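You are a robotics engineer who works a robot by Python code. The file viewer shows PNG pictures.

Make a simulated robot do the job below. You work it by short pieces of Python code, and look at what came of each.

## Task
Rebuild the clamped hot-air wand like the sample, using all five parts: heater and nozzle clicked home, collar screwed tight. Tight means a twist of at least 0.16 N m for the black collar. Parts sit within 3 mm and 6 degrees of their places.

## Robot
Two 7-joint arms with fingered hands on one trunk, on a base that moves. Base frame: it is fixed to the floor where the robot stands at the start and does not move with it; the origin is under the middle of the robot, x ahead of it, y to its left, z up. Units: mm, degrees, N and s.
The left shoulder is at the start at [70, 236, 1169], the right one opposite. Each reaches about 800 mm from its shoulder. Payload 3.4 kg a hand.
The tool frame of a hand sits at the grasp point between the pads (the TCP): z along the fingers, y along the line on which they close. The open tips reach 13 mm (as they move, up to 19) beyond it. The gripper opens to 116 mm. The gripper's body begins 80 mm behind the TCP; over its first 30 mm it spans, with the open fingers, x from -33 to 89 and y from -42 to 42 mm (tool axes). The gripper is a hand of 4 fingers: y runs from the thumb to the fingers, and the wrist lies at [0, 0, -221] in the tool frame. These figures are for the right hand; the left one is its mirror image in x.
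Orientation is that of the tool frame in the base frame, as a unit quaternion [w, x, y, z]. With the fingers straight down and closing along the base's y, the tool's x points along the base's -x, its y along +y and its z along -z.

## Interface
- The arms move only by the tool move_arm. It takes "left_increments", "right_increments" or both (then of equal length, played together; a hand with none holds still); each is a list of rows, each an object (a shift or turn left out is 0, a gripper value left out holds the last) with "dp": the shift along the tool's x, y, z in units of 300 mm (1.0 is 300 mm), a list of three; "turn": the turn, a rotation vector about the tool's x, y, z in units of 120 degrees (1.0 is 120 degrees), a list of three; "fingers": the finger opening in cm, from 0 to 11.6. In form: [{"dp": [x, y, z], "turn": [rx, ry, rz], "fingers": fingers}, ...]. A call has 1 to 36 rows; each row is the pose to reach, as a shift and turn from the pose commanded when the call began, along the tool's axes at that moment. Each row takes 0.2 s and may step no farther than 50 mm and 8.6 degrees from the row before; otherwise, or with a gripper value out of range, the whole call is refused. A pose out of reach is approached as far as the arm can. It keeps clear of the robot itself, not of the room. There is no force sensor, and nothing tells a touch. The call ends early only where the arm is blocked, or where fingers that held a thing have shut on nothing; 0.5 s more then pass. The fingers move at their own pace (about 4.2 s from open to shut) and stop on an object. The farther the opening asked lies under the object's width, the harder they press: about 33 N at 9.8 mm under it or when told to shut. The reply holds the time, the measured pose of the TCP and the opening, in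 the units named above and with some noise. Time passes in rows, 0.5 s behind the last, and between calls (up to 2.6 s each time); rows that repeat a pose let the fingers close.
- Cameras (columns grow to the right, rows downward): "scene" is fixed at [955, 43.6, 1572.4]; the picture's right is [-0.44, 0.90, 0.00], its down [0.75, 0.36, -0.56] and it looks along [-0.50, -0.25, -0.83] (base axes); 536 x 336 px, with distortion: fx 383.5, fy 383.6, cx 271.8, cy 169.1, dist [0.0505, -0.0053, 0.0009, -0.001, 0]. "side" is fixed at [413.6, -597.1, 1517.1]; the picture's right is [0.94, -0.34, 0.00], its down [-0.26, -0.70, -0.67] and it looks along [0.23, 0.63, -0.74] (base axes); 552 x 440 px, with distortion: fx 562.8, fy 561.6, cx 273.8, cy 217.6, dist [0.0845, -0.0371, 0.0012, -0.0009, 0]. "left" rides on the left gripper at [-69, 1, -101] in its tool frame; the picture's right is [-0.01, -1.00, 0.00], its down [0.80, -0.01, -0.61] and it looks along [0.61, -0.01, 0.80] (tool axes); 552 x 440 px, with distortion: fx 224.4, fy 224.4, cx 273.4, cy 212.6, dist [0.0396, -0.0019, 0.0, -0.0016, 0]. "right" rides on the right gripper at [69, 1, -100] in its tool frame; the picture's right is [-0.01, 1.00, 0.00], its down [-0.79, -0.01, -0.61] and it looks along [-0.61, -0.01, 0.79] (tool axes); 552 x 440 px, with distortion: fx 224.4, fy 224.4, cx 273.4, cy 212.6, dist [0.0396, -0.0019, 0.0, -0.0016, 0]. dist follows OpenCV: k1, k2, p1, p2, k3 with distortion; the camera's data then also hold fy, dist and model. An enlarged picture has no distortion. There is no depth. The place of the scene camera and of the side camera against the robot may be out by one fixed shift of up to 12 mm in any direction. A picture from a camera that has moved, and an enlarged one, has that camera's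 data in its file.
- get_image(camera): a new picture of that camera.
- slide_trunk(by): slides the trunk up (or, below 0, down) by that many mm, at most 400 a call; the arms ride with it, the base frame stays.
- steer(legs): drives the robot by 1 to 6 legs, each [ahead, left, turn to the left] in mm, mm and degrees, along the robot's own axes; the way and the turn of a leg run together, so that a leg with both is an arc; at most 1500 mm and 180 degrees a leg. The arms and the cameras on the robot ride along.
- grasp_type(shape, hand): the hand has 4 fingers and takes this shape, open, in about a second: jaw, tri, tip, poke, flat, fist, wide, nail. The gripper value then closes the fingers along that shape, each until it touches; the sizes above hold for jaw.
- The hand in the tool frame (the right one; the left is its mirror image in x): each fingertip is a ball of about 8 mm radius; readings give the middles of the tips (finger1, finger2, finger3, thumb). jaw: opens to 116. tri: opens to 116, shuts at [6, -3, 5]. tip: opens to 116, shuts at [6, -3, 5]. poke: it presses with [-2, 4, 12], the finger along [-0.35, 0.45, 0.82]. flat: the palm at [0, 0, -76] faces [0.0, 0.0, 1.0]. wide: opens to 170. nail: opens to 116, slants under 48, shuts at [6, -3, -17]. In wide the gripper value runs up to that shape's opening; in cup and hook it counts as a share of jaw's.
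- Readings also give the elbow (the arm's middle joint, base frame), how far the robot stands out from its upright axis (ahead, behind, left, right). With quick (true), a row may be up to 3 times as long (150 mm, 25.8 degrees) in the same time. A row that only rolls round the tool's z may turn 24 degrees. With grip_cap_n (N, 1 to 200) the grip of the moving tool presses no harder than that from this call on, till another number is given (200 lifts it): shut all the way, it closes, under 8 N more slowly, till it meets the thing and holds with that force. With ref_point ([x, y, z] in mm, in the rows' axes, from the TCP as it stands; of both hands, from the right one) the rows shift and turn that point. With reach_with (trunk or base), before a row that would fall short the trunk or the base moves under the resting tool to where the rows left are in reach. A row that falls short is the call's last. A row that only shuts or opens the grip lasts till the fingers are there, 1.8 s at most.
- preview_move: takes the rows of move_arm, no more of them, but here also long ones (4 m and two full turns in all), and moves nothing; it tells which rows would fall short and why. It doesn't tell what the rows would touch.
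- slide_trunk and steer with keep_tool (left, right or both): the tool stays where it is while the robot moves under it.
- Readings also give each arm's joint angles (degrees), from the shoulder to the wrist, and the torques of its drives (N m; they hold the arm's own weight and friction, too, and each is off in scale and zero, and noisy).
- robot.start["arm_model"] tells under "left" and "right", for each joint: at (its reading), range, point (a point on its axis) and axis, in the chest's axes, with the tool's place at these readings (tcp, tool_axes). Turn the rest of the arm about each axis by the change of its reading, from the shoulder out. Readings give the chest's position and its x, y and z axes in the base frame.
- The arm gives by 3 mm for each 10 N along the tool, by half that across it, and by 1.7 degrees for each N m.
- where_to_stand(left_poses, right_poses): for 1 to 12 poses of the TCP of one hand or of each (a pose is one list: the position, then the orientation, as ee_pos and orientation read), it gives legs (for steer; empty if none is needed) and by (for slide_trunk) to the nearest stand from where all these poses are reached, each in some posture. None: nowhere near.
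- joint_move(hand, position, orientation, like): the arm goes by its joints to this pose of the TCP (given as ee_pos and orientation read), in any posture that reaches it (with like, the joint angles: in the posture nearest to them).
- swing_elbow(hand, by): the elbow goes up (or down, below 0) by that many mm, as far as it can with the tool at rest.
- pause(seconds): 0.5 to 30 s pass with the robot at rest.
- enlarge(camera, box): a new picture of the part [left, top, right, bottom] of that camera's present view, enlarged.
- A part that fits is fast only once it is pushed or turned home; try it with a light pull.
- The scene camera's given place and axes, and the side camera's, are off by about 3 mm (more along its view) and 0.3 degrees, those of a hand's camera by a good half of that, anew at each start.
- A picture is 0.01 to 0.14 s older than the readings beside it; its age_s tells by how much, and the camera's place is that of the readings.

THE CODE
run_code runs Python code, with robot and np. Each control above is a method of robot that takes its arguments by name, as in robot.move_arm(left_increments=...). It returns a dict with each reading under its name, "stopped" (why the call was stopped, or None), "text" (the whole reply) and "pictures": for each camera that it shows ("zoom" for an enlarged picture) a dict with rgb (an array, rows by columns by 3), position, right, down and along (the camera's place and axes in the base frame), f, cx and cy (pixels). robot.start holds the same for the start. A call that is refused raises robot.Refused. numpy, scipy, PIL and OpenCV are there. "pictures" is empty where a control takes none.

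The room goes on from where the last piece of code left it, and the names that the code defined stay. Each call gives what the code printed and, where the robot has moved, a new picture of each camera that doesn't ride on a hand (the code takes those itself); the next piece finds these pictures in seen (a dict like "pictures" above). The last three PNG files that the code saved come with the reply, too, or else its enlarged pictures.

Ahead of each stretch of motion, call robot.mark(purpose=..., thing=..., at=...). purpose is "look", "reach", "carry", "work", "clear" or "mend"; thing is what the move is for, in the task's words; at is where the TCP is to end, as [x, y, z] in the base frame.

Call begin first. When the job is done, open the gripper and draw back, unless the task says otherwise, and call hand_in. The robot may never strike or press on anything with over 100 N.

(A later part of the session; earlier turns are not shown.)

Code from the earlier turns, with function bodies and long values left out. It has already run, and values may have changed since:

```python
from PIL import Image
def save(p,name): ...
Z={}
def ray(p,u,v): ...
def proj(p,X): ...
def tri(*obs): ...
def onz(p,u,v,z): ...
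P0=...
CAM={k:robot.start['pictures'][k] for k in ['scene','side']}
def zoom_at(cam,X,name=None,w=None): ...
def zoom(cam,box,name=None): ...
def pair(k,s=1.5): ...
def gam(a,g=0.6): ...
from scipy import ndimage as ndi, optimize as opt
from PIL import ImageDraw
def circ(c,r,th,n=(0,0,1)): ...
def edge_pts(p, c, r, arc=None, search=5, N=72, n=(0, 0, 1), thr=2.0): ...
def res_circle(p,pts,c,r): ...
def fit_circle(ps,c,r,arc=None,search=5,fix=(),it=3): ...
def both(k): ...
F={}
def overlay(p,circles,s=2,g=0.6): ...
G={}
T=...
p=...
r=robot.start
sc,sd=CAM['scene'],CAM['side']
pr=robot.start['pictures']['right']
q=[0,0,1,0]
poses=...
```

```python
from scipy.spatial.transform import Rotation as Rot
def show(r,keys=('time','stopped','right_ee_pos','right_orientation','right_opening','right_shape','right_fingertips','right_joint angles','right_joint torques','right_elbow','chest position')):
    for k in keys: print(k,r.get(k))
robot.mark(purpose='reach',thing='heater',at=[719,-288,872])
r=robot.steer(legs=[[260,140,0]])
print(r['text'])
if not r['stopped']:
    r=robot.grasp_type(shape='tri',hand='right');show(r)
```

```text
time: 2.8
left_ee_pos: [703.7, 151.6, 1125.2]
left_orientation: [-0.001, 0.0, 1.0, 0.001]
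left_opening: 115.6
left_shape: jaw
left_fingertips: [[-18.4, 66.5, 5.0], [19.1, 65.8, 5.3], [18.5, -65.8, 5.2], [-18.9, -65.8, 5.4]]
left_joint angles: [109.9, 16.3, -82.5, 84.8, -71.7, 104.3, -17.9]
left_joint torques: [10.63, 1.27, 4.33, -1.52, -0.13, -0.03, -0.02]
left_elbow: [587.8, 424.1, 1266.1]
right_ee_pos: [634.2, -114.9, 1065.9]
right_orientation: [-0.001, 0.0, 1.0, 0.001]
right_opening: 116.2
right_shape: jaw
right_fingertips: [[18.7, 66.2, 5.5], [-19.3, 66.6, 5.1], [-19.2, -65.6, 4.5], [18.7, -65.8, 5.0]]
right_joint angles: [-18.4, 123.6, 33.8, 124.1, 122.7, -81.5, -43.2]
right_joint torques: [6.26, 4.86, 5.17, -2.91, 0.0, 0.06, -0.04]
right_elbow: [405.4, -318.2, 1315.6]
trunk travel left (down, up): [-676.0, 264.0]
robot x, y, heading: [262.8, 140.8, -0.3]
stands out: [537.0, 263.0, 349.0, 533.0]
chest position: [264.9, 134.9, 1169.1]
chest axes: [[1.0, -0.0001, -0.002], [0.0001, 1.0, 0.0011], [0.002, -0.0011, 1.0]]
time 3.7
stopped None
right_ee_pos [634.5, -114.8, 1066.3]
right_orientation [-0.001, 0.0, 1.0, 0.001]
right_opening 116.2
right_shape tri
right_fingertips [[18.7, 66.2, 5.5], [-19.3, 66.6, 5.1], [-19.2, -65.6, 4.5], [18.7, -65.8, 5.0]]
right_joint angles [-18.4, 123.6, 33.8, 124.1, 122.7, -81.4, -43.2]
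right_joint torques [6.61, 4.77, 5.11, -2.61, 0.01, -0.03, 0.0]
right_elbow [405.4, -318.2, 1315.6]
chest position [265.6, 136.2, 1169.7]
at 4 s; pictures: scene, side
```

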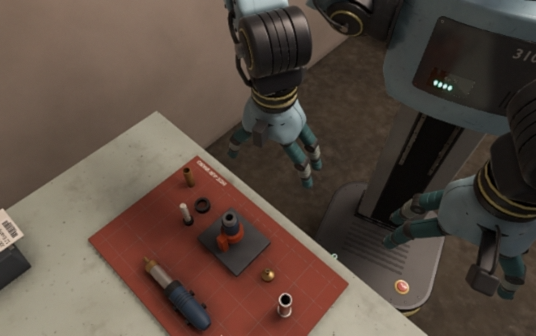

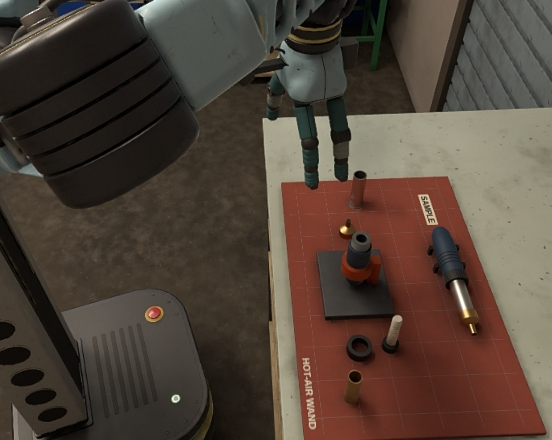

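```python
def qR(q): return Rot.from_quat([q[1],q[2],q[3],q[0]])
R0=qR([0,0,1,0])
S={'p':np.array([634.35,-114.85,1066.1]),'R':qR(r['right_orientation']),'g':116.,'r':r}
def yawR(a): return Rot.from_euler('z',a,degrees=True)*R0
def mkrows(poses):
    rows=[]
    for p,R,g in poses:
        d={'dp':[float(x) for x in S['R'].inv().apply(np.array(p)-S['p'])/300],'turn':[float(x) for x in (S['R'].inv()*R).as_rotvec(degrees=True)/120]}
        if g is not None: d['fingers']=float(g)/10
        rows.append(d)
    return rows
def play(poses,**kw):
    r=robot.move_arm(right_increments=mkrows(poses),**kw)
    S['p']=np.array(poses[-1][0],float);S['R']=poses[-1][1];S['r']=r
    for p in poses:
        if p[2] is not None:S['g']=p[2]
    if r['stopped']: print('STOPPED',r['text'])
    return r
def seg(p,R=None,g=None,step=30,astep=7,n=None,p0=None,R0_=None,ease=True):
    p0=S['p'] if p0 is None else np.array(p0,float);Ra=S['R'] if R0_ is None else R0_
    R=Ra if R is None else R;p=np.array(p,float)
    rv=(Ra.inv()*R).as_rotvec()
    if n is None:
        n=max(1,int(np.ceil((1.5 if ease else 1)*max(np.linalg.norm(p-p0)/step,np.degrees(np.linalg.norm(rv))/astep))))
    out=[]
    for i in range(1,n+1):
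        t=i/n
        if ease: t=t*t*(3-2*t)
        out.append((p0+(p-p0)*t,Ra*Rot.from_rotvec(rv*t),g))
    return out
def img(cam,name=None):
    r=robot.get_image(camera=cam);p=r['pictures'][cam]
    if name:Z[name]=p
    CAM[cam]=p
    return p,r
p,rr=img('right','rA');print(rr.keys());save(p,'a.png')
print(proj(p,[T[k] for k in T]),list(T))
print(robot.preview_move(right_increments=mkrows(seg([719,-288,930],R0,36,step=40)))['text'])
```

```text
dict_keys(['stopped', 'text', 'taken', 'pictures'])
[[225.43 178.19]
 [ 83.38  93.16]
 [334.72 208.4 ]
 [160.03 119.87]
 [147.12 166.04]
 [298.2  173.26]] ['wand', 'sleeve', 'tube', 'collar', 'heater', 'nozzle']
every row is in reach
right fingertips at the last pose, as now bent (base frame): [[699.0, -221.0, 926.0], [737.0, -221.0, 926.0], [737.0, -353.0, 926.0], [699.0, -353.0, 926.0]]
at 4 s; pictures: scene, side, a.png
```

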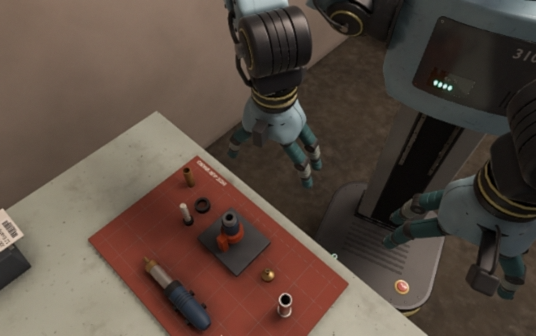

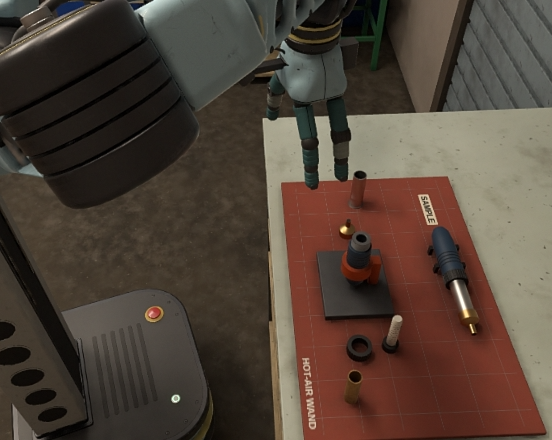

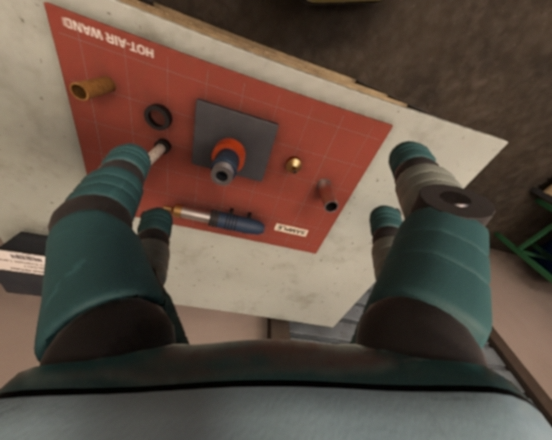

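```python
def zoom_at(cam,X,name=None,w=None):
    u,v=proj(CAM[cam],X)[0]
    W,H=(536,336) if cam=='scene' else (552,440)
    if w is None: w=W/7
    h=w*H/W
    l=min(max(u-w/2,0),W-w); t=min(max(v-h/2,0),H-h)
    return zoom(cam,[int(round(l)),int(round(t)),int(round(l+w)),int(round(t+h))],name)
RAD={'wand':12.6,'sleeve':7.5,'tube':9.55,'collar':16.6,'nozzle':3.55,'heater':5.05}
OFF=np.array([-1.5,-6.1,-2.0])
OBS=[]
def handobs(keys,tag):
    ims=[];out=[]
    for k in keys:
        X=np.array(T[k])+OFF
        d=np.linalg.norm(X-CAM['right']['position'])
        p=zoom_at('right',X,k+'_'+tag,w=max(70,224*80/d))
        x,e,n=fit_circle([p],X,RAD[k],None,search=12,fix=(2,3),it=4)
        x,e,n=fit_circle([p],x[:3],RAD[k],None,search=4,fix=(2,),it=3)
        print(k,x[:3]-T[k],x[3],e,n)
        out.append((k,p,proj(p,x[:3])[0]))
        ims.append(np.array(overlay(p,[x],s=1)))
    return out,ims
o,ims=handobs(['wand','sleeve','tube','collar'],'A')
Image.fromarray(np.vstack([np.hstack(ims[:2]),np.hstack(ims[2:])])).save('a.png')
def solve_off(obs):
    A=np.zeros((3,3));b=np.zeros(3);L=[]
    for k,p,uv in obs:
        o,d=ray(p,*uv);M=np.eye(3)-np.outer(d,d);A+=M;b+=M@(o-T[k]);L.append((M,o-T[k]))
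    x=np.linalg.solve(A,b);return x,[np.round(M@(x-y),2) for M,y in L]
print(solve_off(o))
o0=[(k,Z[pn],(u,v)) for k,pn,u,v in [('sleeve','r0',52,161),('collar','r0',227,151),('heater','r0',202,343),('wand','r1',142,356),('nozzle','r1',364,216)]]
print(solve_off(o+o0))
```

```text
wand [-1.22 -4.99 -2.  ] 12.612485608915824 0.034 [67]
sleeve [-0.98 -5.56 -2.  ] 7.502291675906187 0.013 [72]
tube [-1.8  -5.19 -2.  ] 9.455332110576196 0.008 [72]
collar [-1.11 -5.48 -2.  ] 16.61098911814117 0.045 [70]
(array([-1.26, -5.24, -1.96]), [array([-0.04, -0.24,  0.04]), array([-0.24,  0.17, -0.17]), array([ 0.38, -0.11,  0.24]), array([-0.1 ,  0.18, -0.12])])
(array([-0.97, -5.93, -2.4 ]), [array([-0.05, -0.78,  0.17]), array([-0.05, -0.04,  0.03]), array([ 0.48, -0.89,  0.07]), array([ 0.02, -0.19,  0.1 ]), array([-0.08,  0.57, -0.25]), array([-0.25,  0.24, -0.28]), array([-0.11,  0.42, -0.21]), array([0.21, 0.38, 0.46]), array([-0.18,  0.29, -0.08])])
at 4 s; pictures: a.png
```

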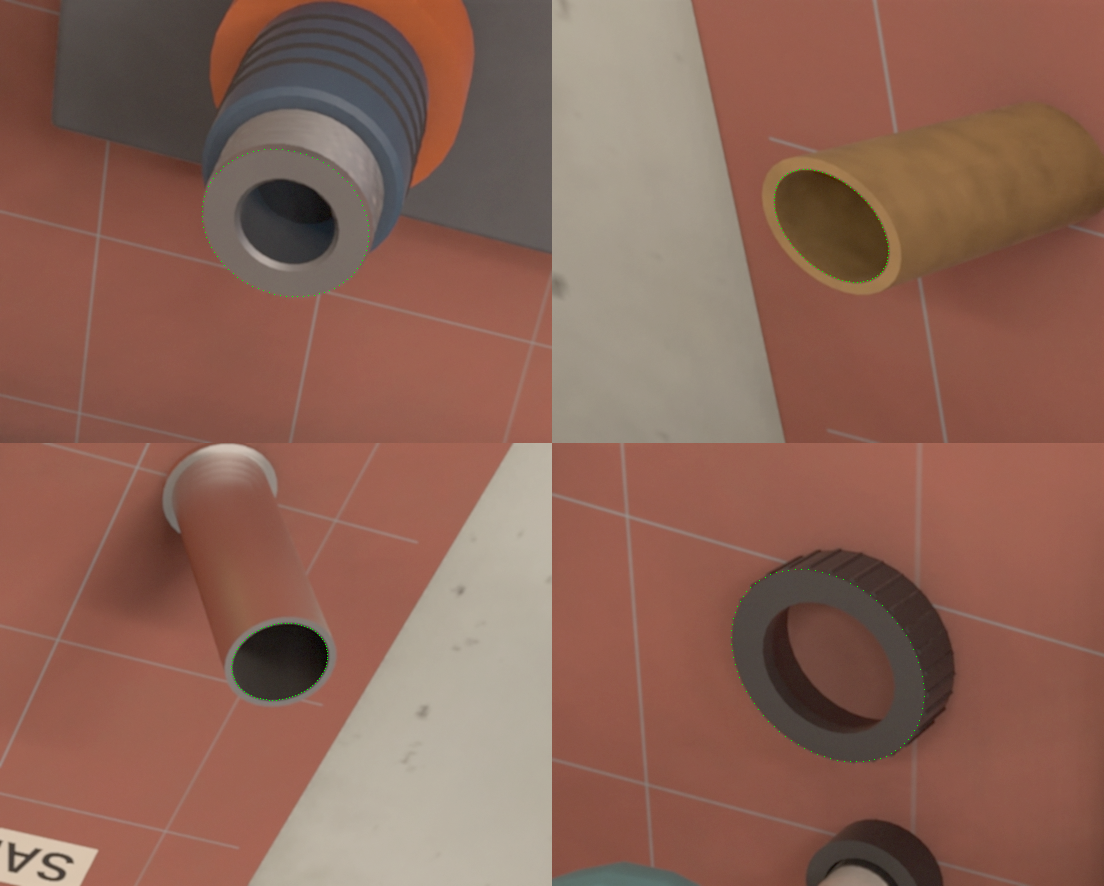

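```python
OFF=np.array([-1.2,-5.2,-2.0])
def bez(ctrl,R=None,g=None,n=12):
    P=[S['p']]+[np.array(c,float) for c in ctrl]
    Ra=S['R'];R=Ra if R is None else R;rv=(Ra.inv()*R).as_rotvec();out=[]
    for i in range(1,n+1):
        t=i/n;t=t*t*(3-2*t)
        Q=list(P)
        while len(Q)>1: Q=[a+(b-a)*t for a,b in zip(Q[:-1],Q[1:])]
        out.append((Q[0],Ra*Rot.from_rotvec(rv*t),g))
    return out
robot.mark(purpose='reach',thing='heater',at=[717.7,-287.5,872])
r=play(bez([[717.7,-287.5,1020],[717.7,-287.5,912]],R0,34,n=14));show(r)
p,_=img('right');save(p,'a.png')
```

```text
time 8.0
stopped None
right_ee_pos [716.3, -287.2, 912.8]
right_orientation [-0.001, 0.0, 1.0, 0.001]
right_opening 33.0
right_shape tri
right_fingertips [[18.6, 25.1, 4.7], [-18.2, 25.5, 4.9], [-19.2, -24.5, 4.8], [19.1, -25.3, 4.3]]
right_joint angles [-41.5, 115.2, 22.2, 96.8, 107.4, -66.9, -73.2]
right_joint torques [9.16, 5.66, 5.66, -1.31, -0.08, -0.07, 0.02]
right_elbow [434.4, -342.8, 1248.1]
chest position [265.9, 135.8, 1169.5]
at 8 s; pictures: scene, side, a.png
```

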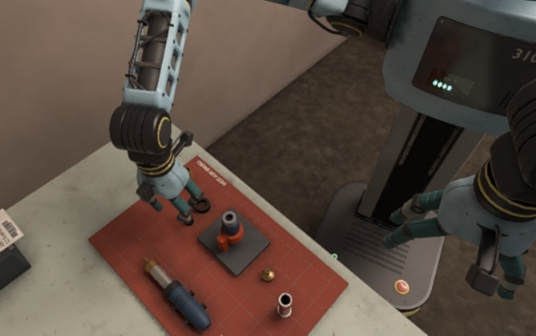

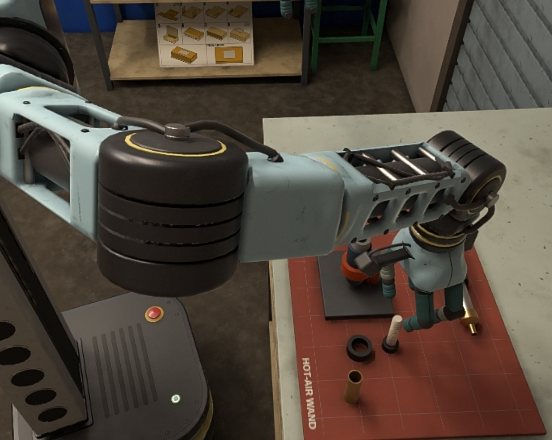

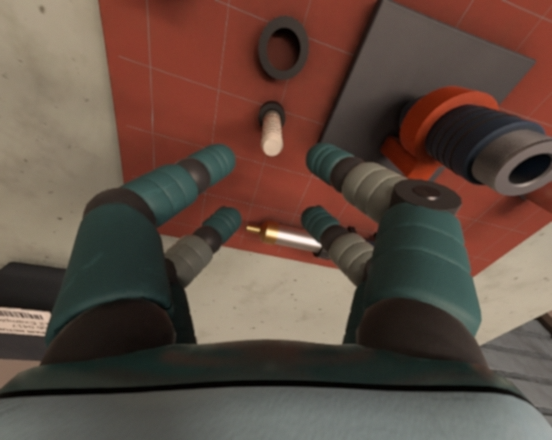

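```python
def tips_world(r): return np.array(r['right_ee_pos'])+qR(r['right_orientation']).apply(np.array(r['right_fingertips']))
def ov2(p,circles=(),spheres=(),s=1,g=0.6):
    cs=list(circles)
    for c,rad in spheres:
        n=np.array(p['position'])-c;cs.append(list(c)+[rad]+list(n/np.linalg.norm(n)))
    return np.array(overlay(p,cs,s=s,g=g))
def tile(ims,name,cols=2):
    H=max(i.shape[0] for i in ims);W=max(i.shape[1] for i in ims);rows=(len(ims)+cols-1)//cols
    a=np.zeros((H*rows,W*cols,3),np.uint8)
    for k,i in enumerate(ims): a[(k//cols)*H:(k//cols)*H+i.shape[0],(k%cols)*W:(k%cols)*W+i.shape[1]]=i
    Image.fromarray(a).save(name)
tw=tips_world(r);print(tw)
ims=[]
X=np.array(r['right_ee_pos'])+[-10,0,-10]
for cam,w in [('side',90),('scene',80),('right',180)]:
    off=OFF if cam!='right' else np.zeros(3)
    p=zoom_at(cam,X-off,'pre_'+cam,w=w)
    ims.append(ov2(p,[list(np.array(T['heater'])+OFF-off)+[5.05]],[(t-off,8) for t in tw],s=2))
for i,n in zip(ims,'abc'): Image.fromarray(i).save(n+'.png')
o1,ims=handobs(['heater','collar','wand'],'B')
print(solve_off(o1))
```

```text
[[ 697.69 -262.09  908.19]
 [ 734.49 -261.69  907.91]
 [ 735.49 -311.69  907.91]
 [ 697.19 -312.49  908.49]]
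heater [-1.54 -4.9  -2.  ] 5.0510867809450986 0.006 [63]
collar [-1.79 -5.16 -2.  ] 16.60487998931181 0.025 [63]
wand [-1.54 -4.56 -2.  ] 12.607422228279397 0.014 [51]
(array([-1.75, -5.04, -1.59]), [array([-0.05, -0.14, -0.02]), array([0.05, 0.13, 0.01]), array([0.  , 0.01, 0.01])])
at 8 s; pictures: a.png, b.png, c.png
```

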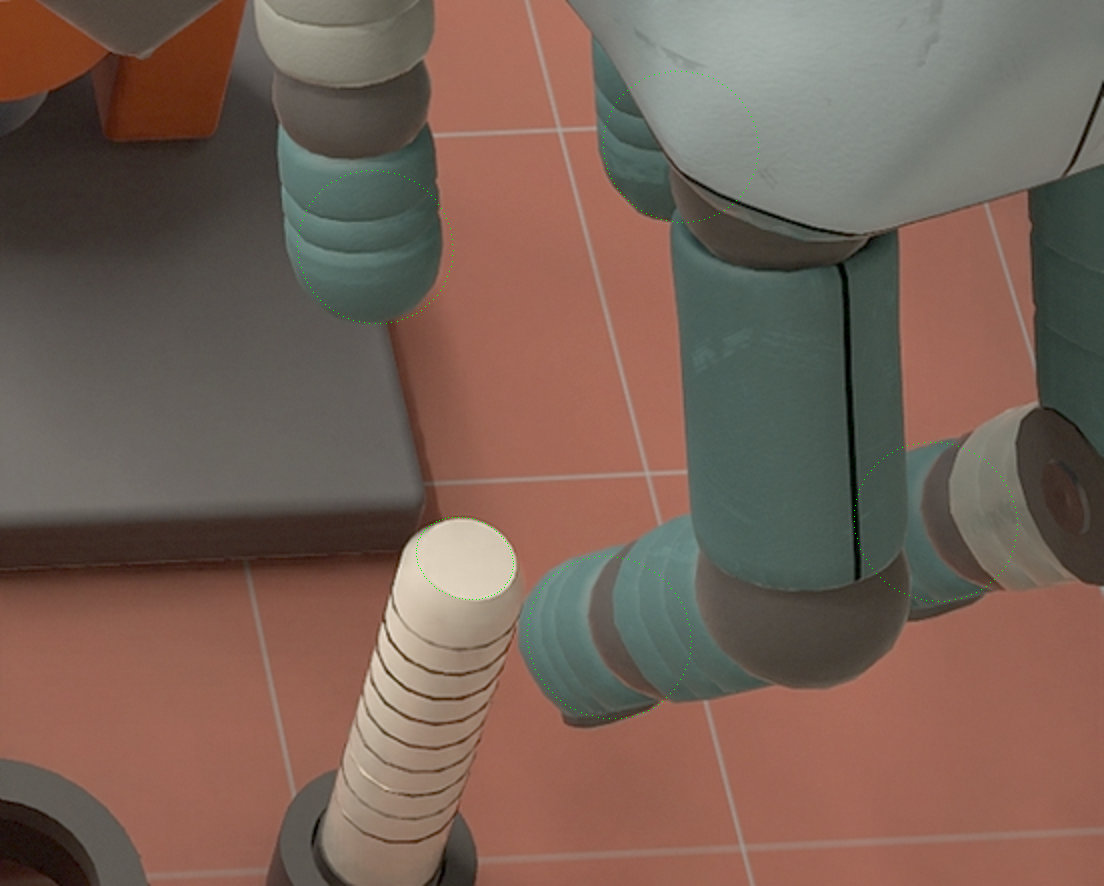

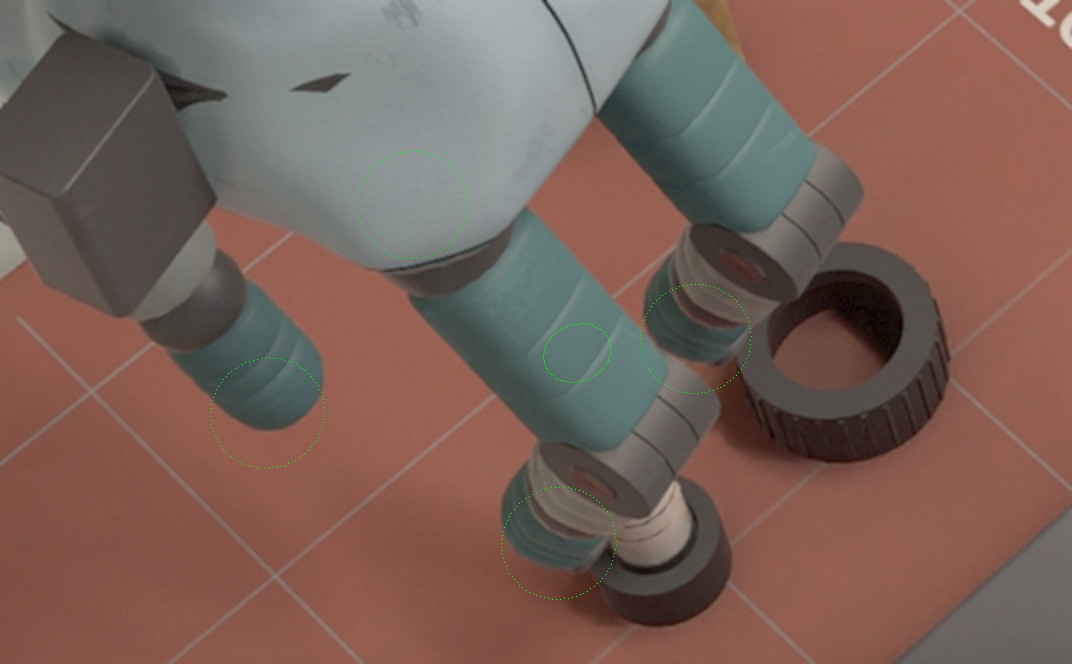

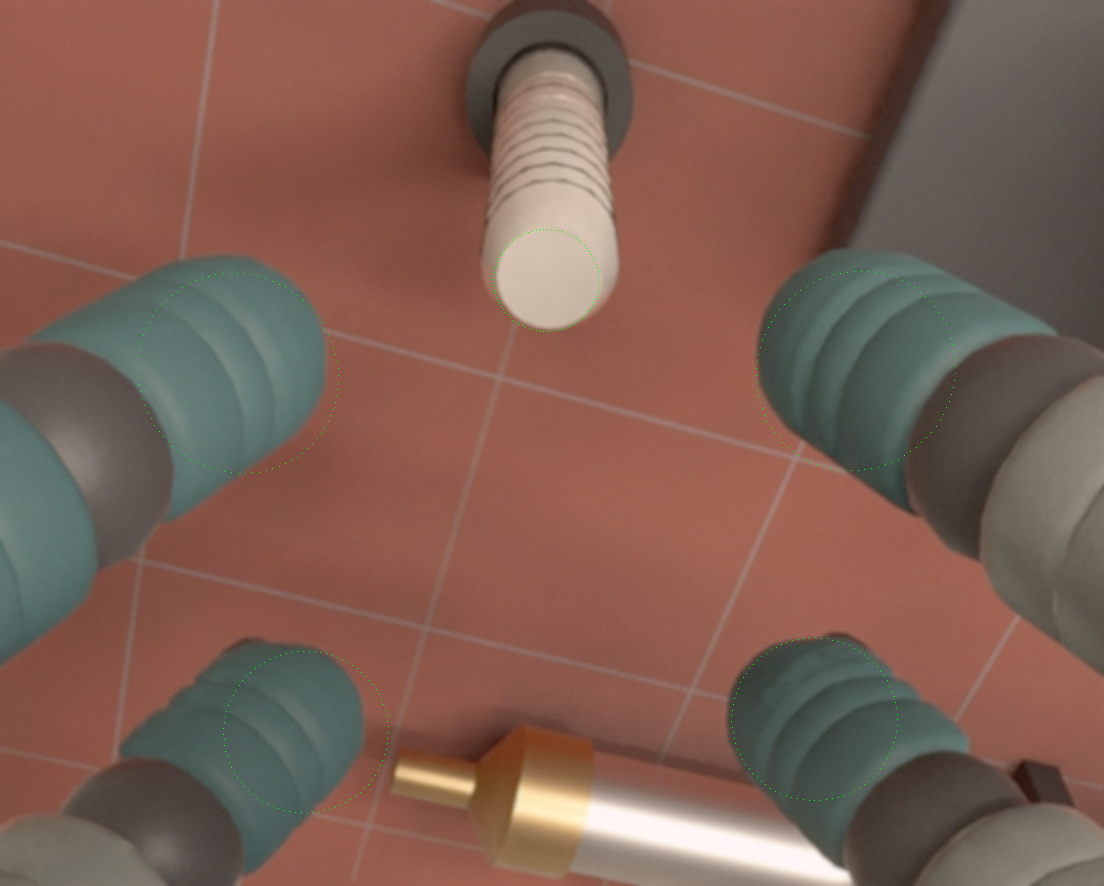

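```python
def shifted(p,off):
    q=dict(p);q['position']=np.array(p['position'])-off;return q
ph=shifted(Z['pre_right'],np.array([-1.75,-5.04,-1.59]))
ps,pc=Z['pre_side'],Z['pre_scene']
h=lambda p,u,v:(p,(u+.5)/2-.5,(v+.5)/2-.5)
obs={0:[h(ps,364,245),h(pc,697,308),h(ph,858,349)],1:[h(ps,672,143),h(pc,557,513),h(ph,812,718)],2:[h(pc,268,374),h(ph,280,724)],3:[h(ps,604,637),h(ph,226,355)]}
for i in obs:
    X,e=tri(*obs[i]);print(i,X,e,tw[i]-X)
    if len(obs[i])==3:
        X,e=tri(*obs[i][:2]);print('   fixed only',X,e,tw[i]-X)
pr=robot.start['pictures']['right']
Rs=qR(robot.start['right_orientation'])
camT=Rs.inv().apply(pr['position']-np.array(robot.start['right_ee_pos']));print(camT)
camR=Rs.inv().as_matrix()@np.stack([pr['right'],pr['down'],pr['along']],1);print(camR)
def tcp_from(p):
    Rm=np.stack([p['right'],p['down'],p['along']],1)@np.linalg.inv(camR)
    return np.array(p['position'])-Rm@camT,(Rot.from_matrix(Rm)*R0.inv()).as_rotvec(degrees=True)
for k in ['pre_right','heater_B','collar_B','wand_B','wand_A','sleeve_A']: print(k,tcp_from(Z[k]))
```

```text
0 [ 695.92 -258.01  913.6 ] [0.38, 0.14, 0.25] [ 1.77 -4.09 -5.41]
   fixed only [ 696.02 -258.07  913.69] [0.26, 0.26] [ 1.67 -4.02 -5.51]
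1 [ 733.01 -257.77  913.45] [0.1, 0.03, 0.11] [ 1.48 -3.92 -5.54]
   fixed only [ 733.05 -257.79  913.54] [0.03, 0.03] [ 1.44 -3.9  -5.62]
2 [ 732.73 -308.08  913.82] [0.06, 0.06] [ 2.76 -3.61 -5.91]
3 [ 696.77 -307.87  911.99] [0.39, 0.39] [ 0.42 -4.62 -3.5 ]
[  67.8     1.2  -100.86]
[[-0.01 -0.79 -0.61]
 [ 1.   -0.01 -0.01]
 [ 0.   -0.61  0.79]]
pre_right (array([ 716.1 , -287.03,  912.92]), array([ 0.17,  0.18, -0.03]))
heater_B (array([ 716.1 , -287.03,  912.92]), array([ 0.17,  0.18, -0.03]))
collar_B (array([ 716.1 , -287.03,  912.92]), array([ 0.17,  0.18, -0.03]))
wand_B (array([ 716.1 , -287.03,  912.92]), array([ 0.17,  0.18, -0.03]))
wand_A (array([ 634.09, -114.48, 1066.42]), array([0.2 , 0.18, 0.14]))
sleeve_A (array([ 634.09, -114.48, 1066.42]), array([0.2 , 0.18, 0.14]))
at 8 s; pictures: none, as the robot has not moved
```

```python
OFF=np.array([1.45,-3.9,-5.5])      # robot frame minus fixed-camera frame
HOFF=np.array([-1.75,-5.04,-1.59])  # hand camera frame minus fixed-camera frame (yaw 0)
HT=R0.inv().apply(HOFF-OFF)
def HC(p):
    Rm=np.stack([p['right'],p['down'],p['along']],1)@np.linalg.inv(camR)
    return shifted(p,OFF+Rm@HT)
# bring the two fixed cameras into one frame
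SH={'side':np.array([0.34,-0.25,0]),'scene':np.array([-0.34,0.25,0])}
def look(X,w=(70,65,150),tag='L',cams=('side','scene','right')):
    out={}
    for cam,ww in zip(('side','scene','right'),w):
        if cam not in cams: continue
        if cam=='right':
            img('right');out[cam]=HC(zoom_at(cam,np.array(X)+HOFF,w=ww))
        else: out[cam]=shifted(zoom_at(cam,X,w=ww),SH[cam])
        Z[tag+'_'+cam]=out[cam]
    return out
r=play(seg([721.4,-286.8,866.5],R0,24,step=15));show(r)
tw=tips_world(r)-OFF;print(tw,(tw[0]+tw[3])/2)
L=look([700,-282,865])
tile([ov2(p,[T['heater']+[5.05]],[(t,8) for t in tw]) for p in L.values()],'a.png')
```

```text
time 9.5
stopped None
right_ee_pos [719.5, -285.2, 869.0]
right_orientation [-0.002, 0.001, 1.0, 0.001]
right_opening 23.6
right_shape tri
right_fingertips [[19.1, 19.5, 5.0], [-19.1, 20.0, 5.0], [-19.2, -20.1, 4.8], [18.4, -20.4, 5.8]]
right_joint angles [-50.3, 117.7, 23.2, 94.2, 107.6, -59.7, -73.4]
right_joint torques [8.99, 4.73, 5.29, -1.28, -0.08, 0.04, -0.02]
right_elbow [455.9, -334.6, 1236.5]
chest position [266.0, 135.8, 1169.5]
[[ 698.97 -261.75  869.62]
 [ 737.17 -261.33  869.46]
 [ 737.19 -301.43  869.58]
 [ 699.59 -301.65  868.73]] [ 699.28 -281.7   869.17]
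at 9 s; pictures: scene, side, a.png
```

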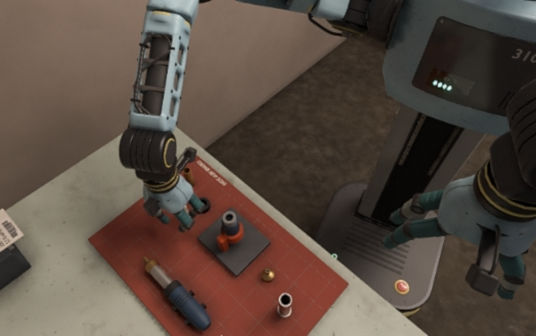

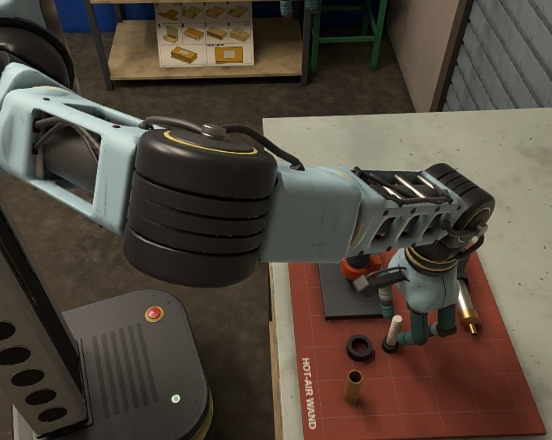

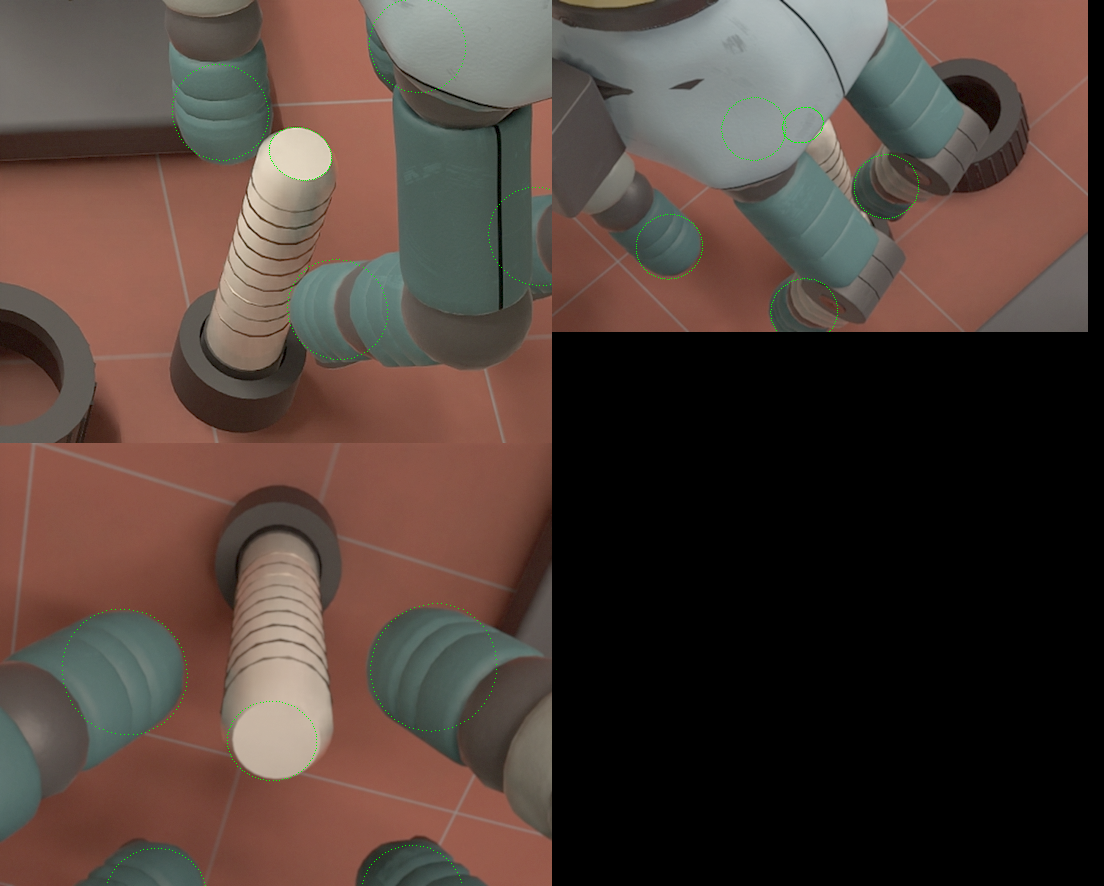

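```python
print(tcp_from(CAM['right']))
p1=S['p']+[0.8,-0.6,0]
r=play([(p1,R0,0),(p1,R0,0),(p1,R0,0)],grip_cap_n=15);show(r)
def view(X,circles=(),w=(70,65,150),name='a.png',r=None):
    r=r or S['r'];tw=tips_world(r)-OFF;print('pinch',(tw[0]+tw[3])/2)
    L=look(X,w);print('tcp now',tcp_from(CAM['right']),'cmd',S['p'])
    tile([ov2(p,circles,[(t,8) for t in tw]) for p in L.values()],name)
    return L
L=view([700,-282,860],[T['heater']+[5.05]])
```

```text
(array([ 719.9 , -286.25,  867.43]), array([0.21, 0.18, 0.07]))
time 10.6
stopped None
right_ee_pos [722.0, -286.2, 865.3]
right_orientation [-0.001, 0.0, 1.0, 0.001]
right_opening 6.8
right_shape tri
right_fingertips [[19.3, 14.0, 4.6], [-18.9, 7.3, 4.8], [-20.1, -7.2, 4.9], [18.8, -14.0, 4.6]]
right_joint angles [-50.7, 117.9, 23.3, 94.0, 107.8, -59.4, -73.4]
right_joint torques [9.41, 5.06, 5.43, -1.37, -0.07, -0.02, 0.02]
right_elbow [456.8, -333.3, 1234.0]
chest position [266.1, 135.8, 1169.5]
pinch [ 701.49 -282.29  866.24]
tcp now (array([ 721.22, -286.2 ,  866.66]), array([0.16, 0.16, 0.02])) cmd [ 722.2 -287.4  866.5]
at 11 s; pictures: scene, side, a.png
```

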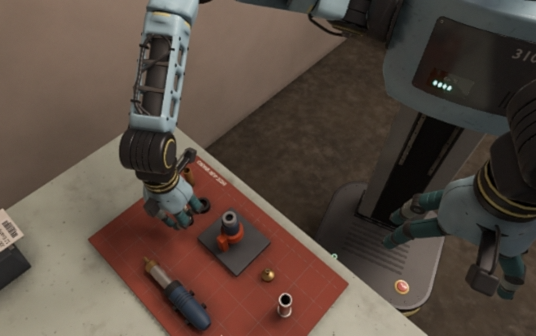

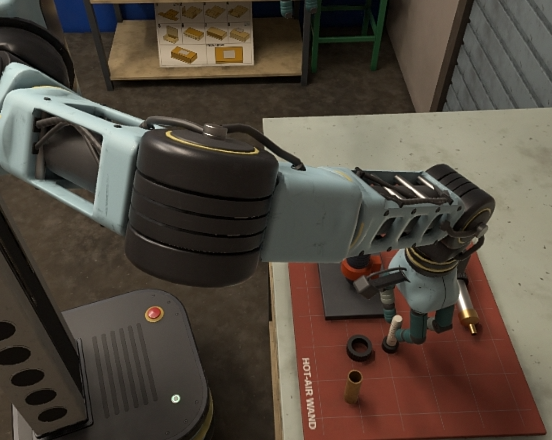

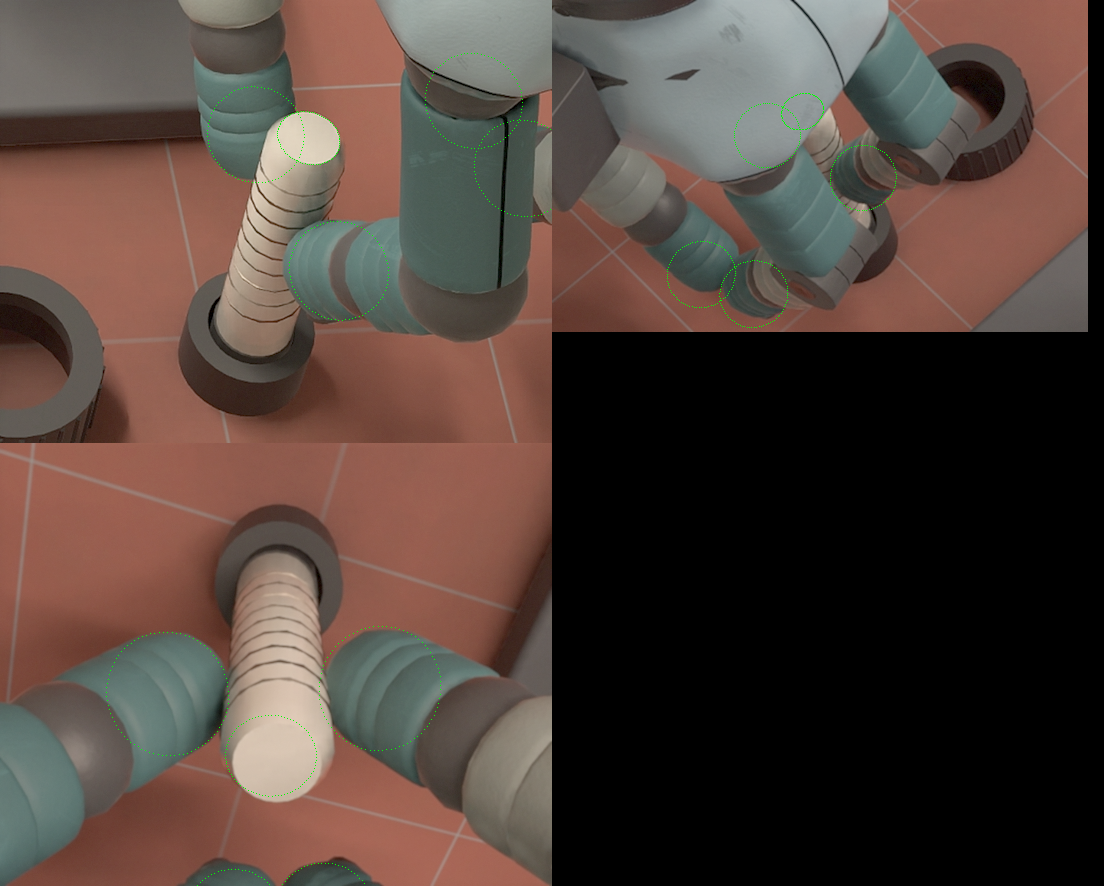

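```python
from scipy.interpolate import PchipInterpolator
def path(wps,R=None,g=None,vmax=32,acc=7,rad=15,gfun=None):
    # polyline with rounded corners and a smooth speed profile; vmax, acc in mm per row
    P=[S['p'].copy()]+[np.array(w,float) for w in wps];pts=[P[0]]
    for i in range(1,len(P)-1):
        a,b,c=P[i-1],P[i],P[i+1];la,lc=np.linalg.norm(a-b),np.linalg.norm(c-b)
        ra=min(rad,la*(0.9 if i==1 else 0.5));rc=min(rad,lc*(0.9 if i==len(P)-2 else 0.5))
        A=b+(a-b)/la*ra;C=b+(c-b)/lc*rc
        for t in np.linspace(0,1,12): pts.append((1-t)**2*A+2*t*(1-t)*b+t*t*C)
    pts.append(P[-1]);pts=np.array(pts)
    s=np.r_[0,np.cumsum(np.linalg.norm(np.diff(pts,axis=0),axis=1))];Ln=s[-1]
    Ra=S['R'];R=Ra if R is None else R;rv=(Ra.inv()*R).as_rotvec()
    n=int(np.ceil(max(1.5*Ln/vmax,np.sqrt(6*Ln/acc),1.5*np.degrees(np.linalg.norm(rv))/8,1)))
    out=[]
    for i in range(1,n+1):
        t=i/n;u=t*t*(3-2*t)
        out.append((np.array([np.interp(u*Ln,s,pts[:,k]) for k in range(3)]),Ra*Rot.from_rotvec(rv*u),g if gfun is None else gfun(u)))
    return out
p0=S['p'].copy();tgt=p0+[-2.9,110.6,121]
robot.mark(purpose='carry',thing='heater',at=[float(tgt[0]),float(tgt[1]),float(p0[2]+97)])
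r=play(path([p0+[0,0,40],p0+[0,25,135],tgt+[0,0,14],tgt],rad=25));show(r)
L=view([697.4,-171.8,955],[T['wand']+[12.6]],w=(90,75,150))
```

```text
time 13.9
stopped None
right_ee_pos [717.6, -175.4, 989.4]
right_orientation [-0.002, 0.001, 1.0, 0.001]
right_opening 5.4
right_shape tri
right_fingertips [[18.7, 11.4, 5.0], [-19.1, 5.0, 4.7], [-18.9, -4.9, 4.0], [18.7, -11.1, 4.6]]
right_joint angles [-36.5, 126.2, 30.7, 106.2, 115.2, -72.2, -57.3]
right_joint torques [8.95, 4.31, 5.84, -1.86, -0.04, 0.06, 0.0]
right_elbow [454.9, -308.7, 1294.8]
chest position [266.1, 136.1, 1169.5]
pinch [ 697.43 -171.3   990.18]
tcp now (array([ 717.62, -176.34,  990.09]), array([0.08, 0.22, 0.1 ])) cmd [ 719.3 -176.8  987.5]
at 14 s; pictures: scene, side, a.png
```

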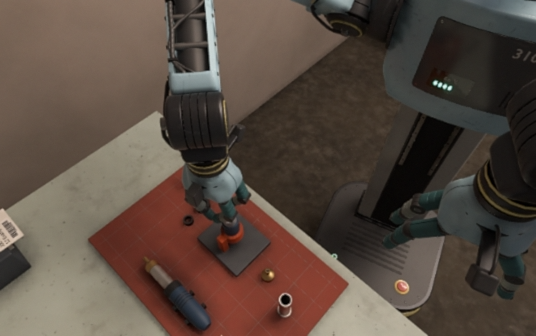

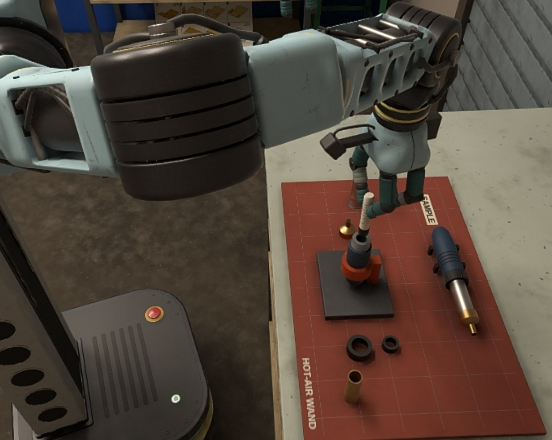

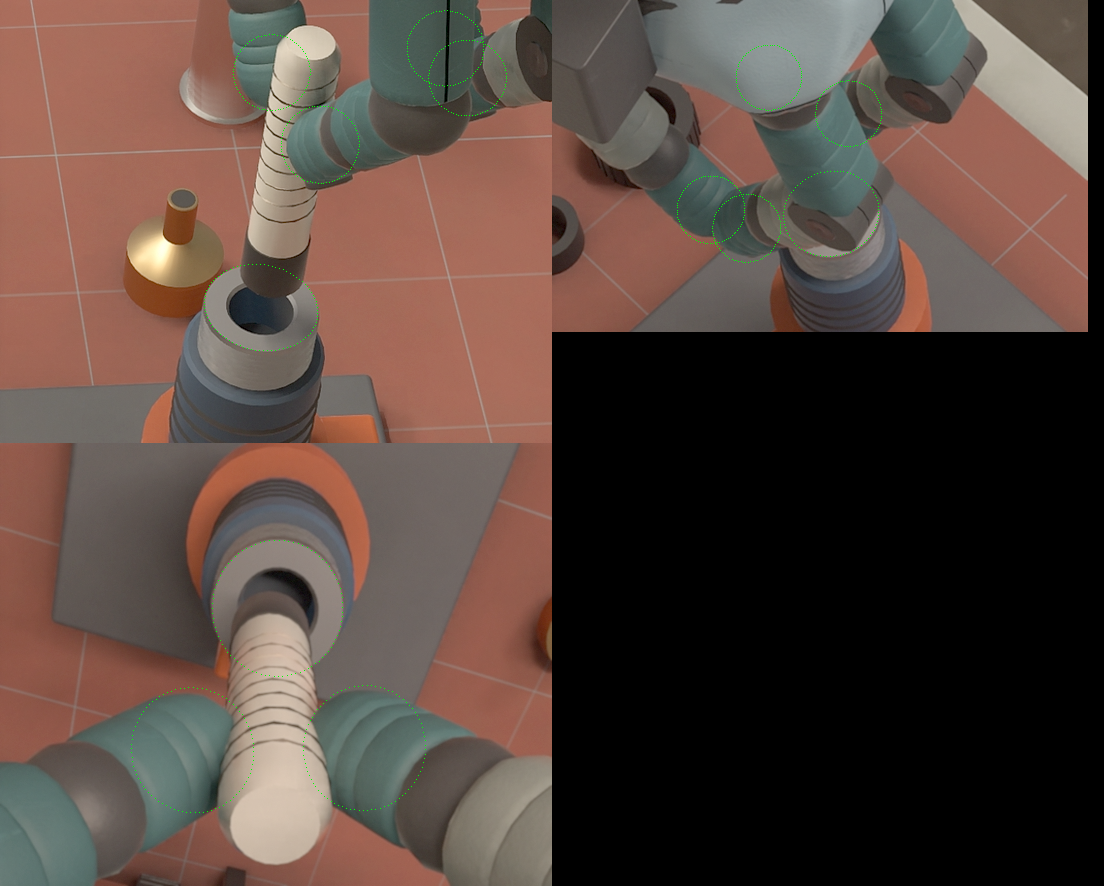

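```python
def axis_of(x): 
    a=np.array([np.tan(np.radians(x[3])),np.tan(np.radians(x[4])),1.]);return a/np.linalg.norm(a)
def model_pts(p,x,feats):
    a=axis_of(x);b=np.array(x[:3]);o=np.array(p['position']);d=o-b;d=d-a*(d@a);D=np.linalg.norm(d);e1=d/D;e2=np.cross(a,e1)
    A=[];B=[]
    for f in feats:
        if f[0]=='c':
            _,h,rad,(a0,a1)=f[:4];th=np.radians(np.linspace(a0,a1,max(6,int(abs(a1-a0)/6))))
            for dt,Lst in((0,A),(1e-3,B)): Lst.append(b+a*h+rad*(np.outer(np.cos(th+dt),e1)+np.outer(np.sin(th+dt),e2)))
        else:
            _,h0,h1,rad=f[:4];t=np.arccos(rad/D);hs=np.linspace(h0,h1,max(4,int((h1-h0)/1.2)))
            for sg in (f[4] if len(f)>4 else (1,-1)):
                for dh,Lst in((0,A),(1e-2,B)): Lst.append(b+np.outer(hs+dh,a)+rad*(np.cos(t)*e1+sg*np.sin(t)*e2))
    A=np.vstack(A);uv=proj(p,A);t=proj(p,np.vstack(B))-uv;t/=np.linalg.norm(t,axis=1)[:,None]
    return uv,np.stack([t[:,1],-t[:,0]],1),np.linalg.norm(A-o,axis=1)/p['f']
def find_edges(p,uv,nn,search,thr=1.5):
    if '_im' not in p: p['_im']=ndi.gaussian_filter(255*(p['rgb']/255.)**0.6,(0.8,0.8,0))
    s=np.arange(-search,search+.01,0.25);pts=uv[:,None,:]+s[None,:,None]*nn[:,None,:]
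    pr=np.stack([ndi.map_coordinates(p['_im'][...,k],[pts[...,1],pts[...,0]],order=1,mode='nearest') for k in range(3)],-1)
    g=ndi.gaussian_filter1d(np.linalg.norm(np.gradient(pr,0.25,axis=1),axis=2),2,axis=1)
    i=np.argmax(g*np.exp(-0.5*(s/search)**2),1);k=np.arange(len(i))
    for _ in range(6):
        i=np.clip(i,1,len(s)-2);i=i+(g[k,i+1]>g[k,i])-(g[k,i-1]>g[k,i]).astype(int)
    H,W=p['rgb'].shape[:2]
    ok=(i>0)&(i<len(s)-1)&(g[k,i]>thr)&(uv[:,0]>2)&(uv[:,0]<W-3)&(uv[:,1]>2)&(uv[:,1]<H-3)
    return pts[k,i],ok
def fit_pose(views,x0,searches=(12,8,5,3,3),free=(0,1,2,3,4),verbose=True):
    x=np.array(x0,float);free=list(free)
    for sr in searches:
        E=[]
        for p,feats in views:
            uv,nn,sc_=model_pts(p,x,feats);E.append(find_edges(p,uv,nn,sr))
        def f(y):
            z=x.copy();z[free]=y;o=[]
            for (p,feats),(e,ok) in zip(views,E):
                uv,nn,sc_=model_pts(p,z,feats);o.append((np.sum((e-uv)*nn,1)*sc_)[ok])
            return np.concatenate(o)
        s=opt.least_squares(f,x[free],loss='cauchy',f_scale=0.03*sr);x[free]=s.x
    if verbose: print('fit',x,'med',round(float(np.median(np.abs(s.fun))),3),[(int(ok.sum()),len(ok)) for e,ok in E])
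    return x
def draw(p,items,s=1,g=0.6):
    im=Image.fromarray(gam(p['rgb'],g)).resize((p['rgb'].shape[1]*s,p['rgb'].shape[0]*s),Image.BICUBIC);d=ImageDraw.Draw(im)
    for (x,feats),col in zip(items,[(0,255,0),(0,200,255),(255,255,0)]):
        for q in (model_pts(p,x,feats)[0]+.5)*s: d.point(tuple(q),fill=col)
    return np.array(im)
WX=np.array(T['wand']+[0,0])
HF={'side':[('c',72,5.05,(0,354)),('s',2,13,6.9),('s',16,66,6.85),('c',14,6.9,(-70,70))],
    'right':[('c',72,5.05,(60,300)),('s',2,13,6.9),('s',16,66,6.85),('c',14,6.9,(-70,70))]}
xh=fit_pose([(L[c],HF[c]) for c in HF],[697.6,-172.8,938.5,0,0])
WF={'side':[('c',0,12.6,(-130,130)),('c',-13.3,13,(-70,70))],'right':[('c',0,12.6,(-130,130))]}
for c in WF: fit_pose([(L[c],WF[c])],WX,(4,3,3),free=(0,1))
print('top',xh[:3]+72*axis_of(xh))
for c,n in zip(HF,'ab'): Image.fromarray(draw(L[c],[(xh,HF[c]+[('c',0,6.9,(-80,80))]),(WX,WF[c])],s=2)).save(n+'.png')
```

```text
fit [ 697.4  -173.45  938.07    0.38    1.44] med 0.124 [(170, 182), (129, 163)]
fit [ 697.4  -171.75  925.96    0.      0.  ] med 0.004 [(65, 66)]
fit [ 697.19 -171.85  925.96    0.      0.  ] med 0.005 [(43, 43)]
top [ 697.88 -171.64 1010.05]
at 14 s; pictures: a.png, b.png
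```

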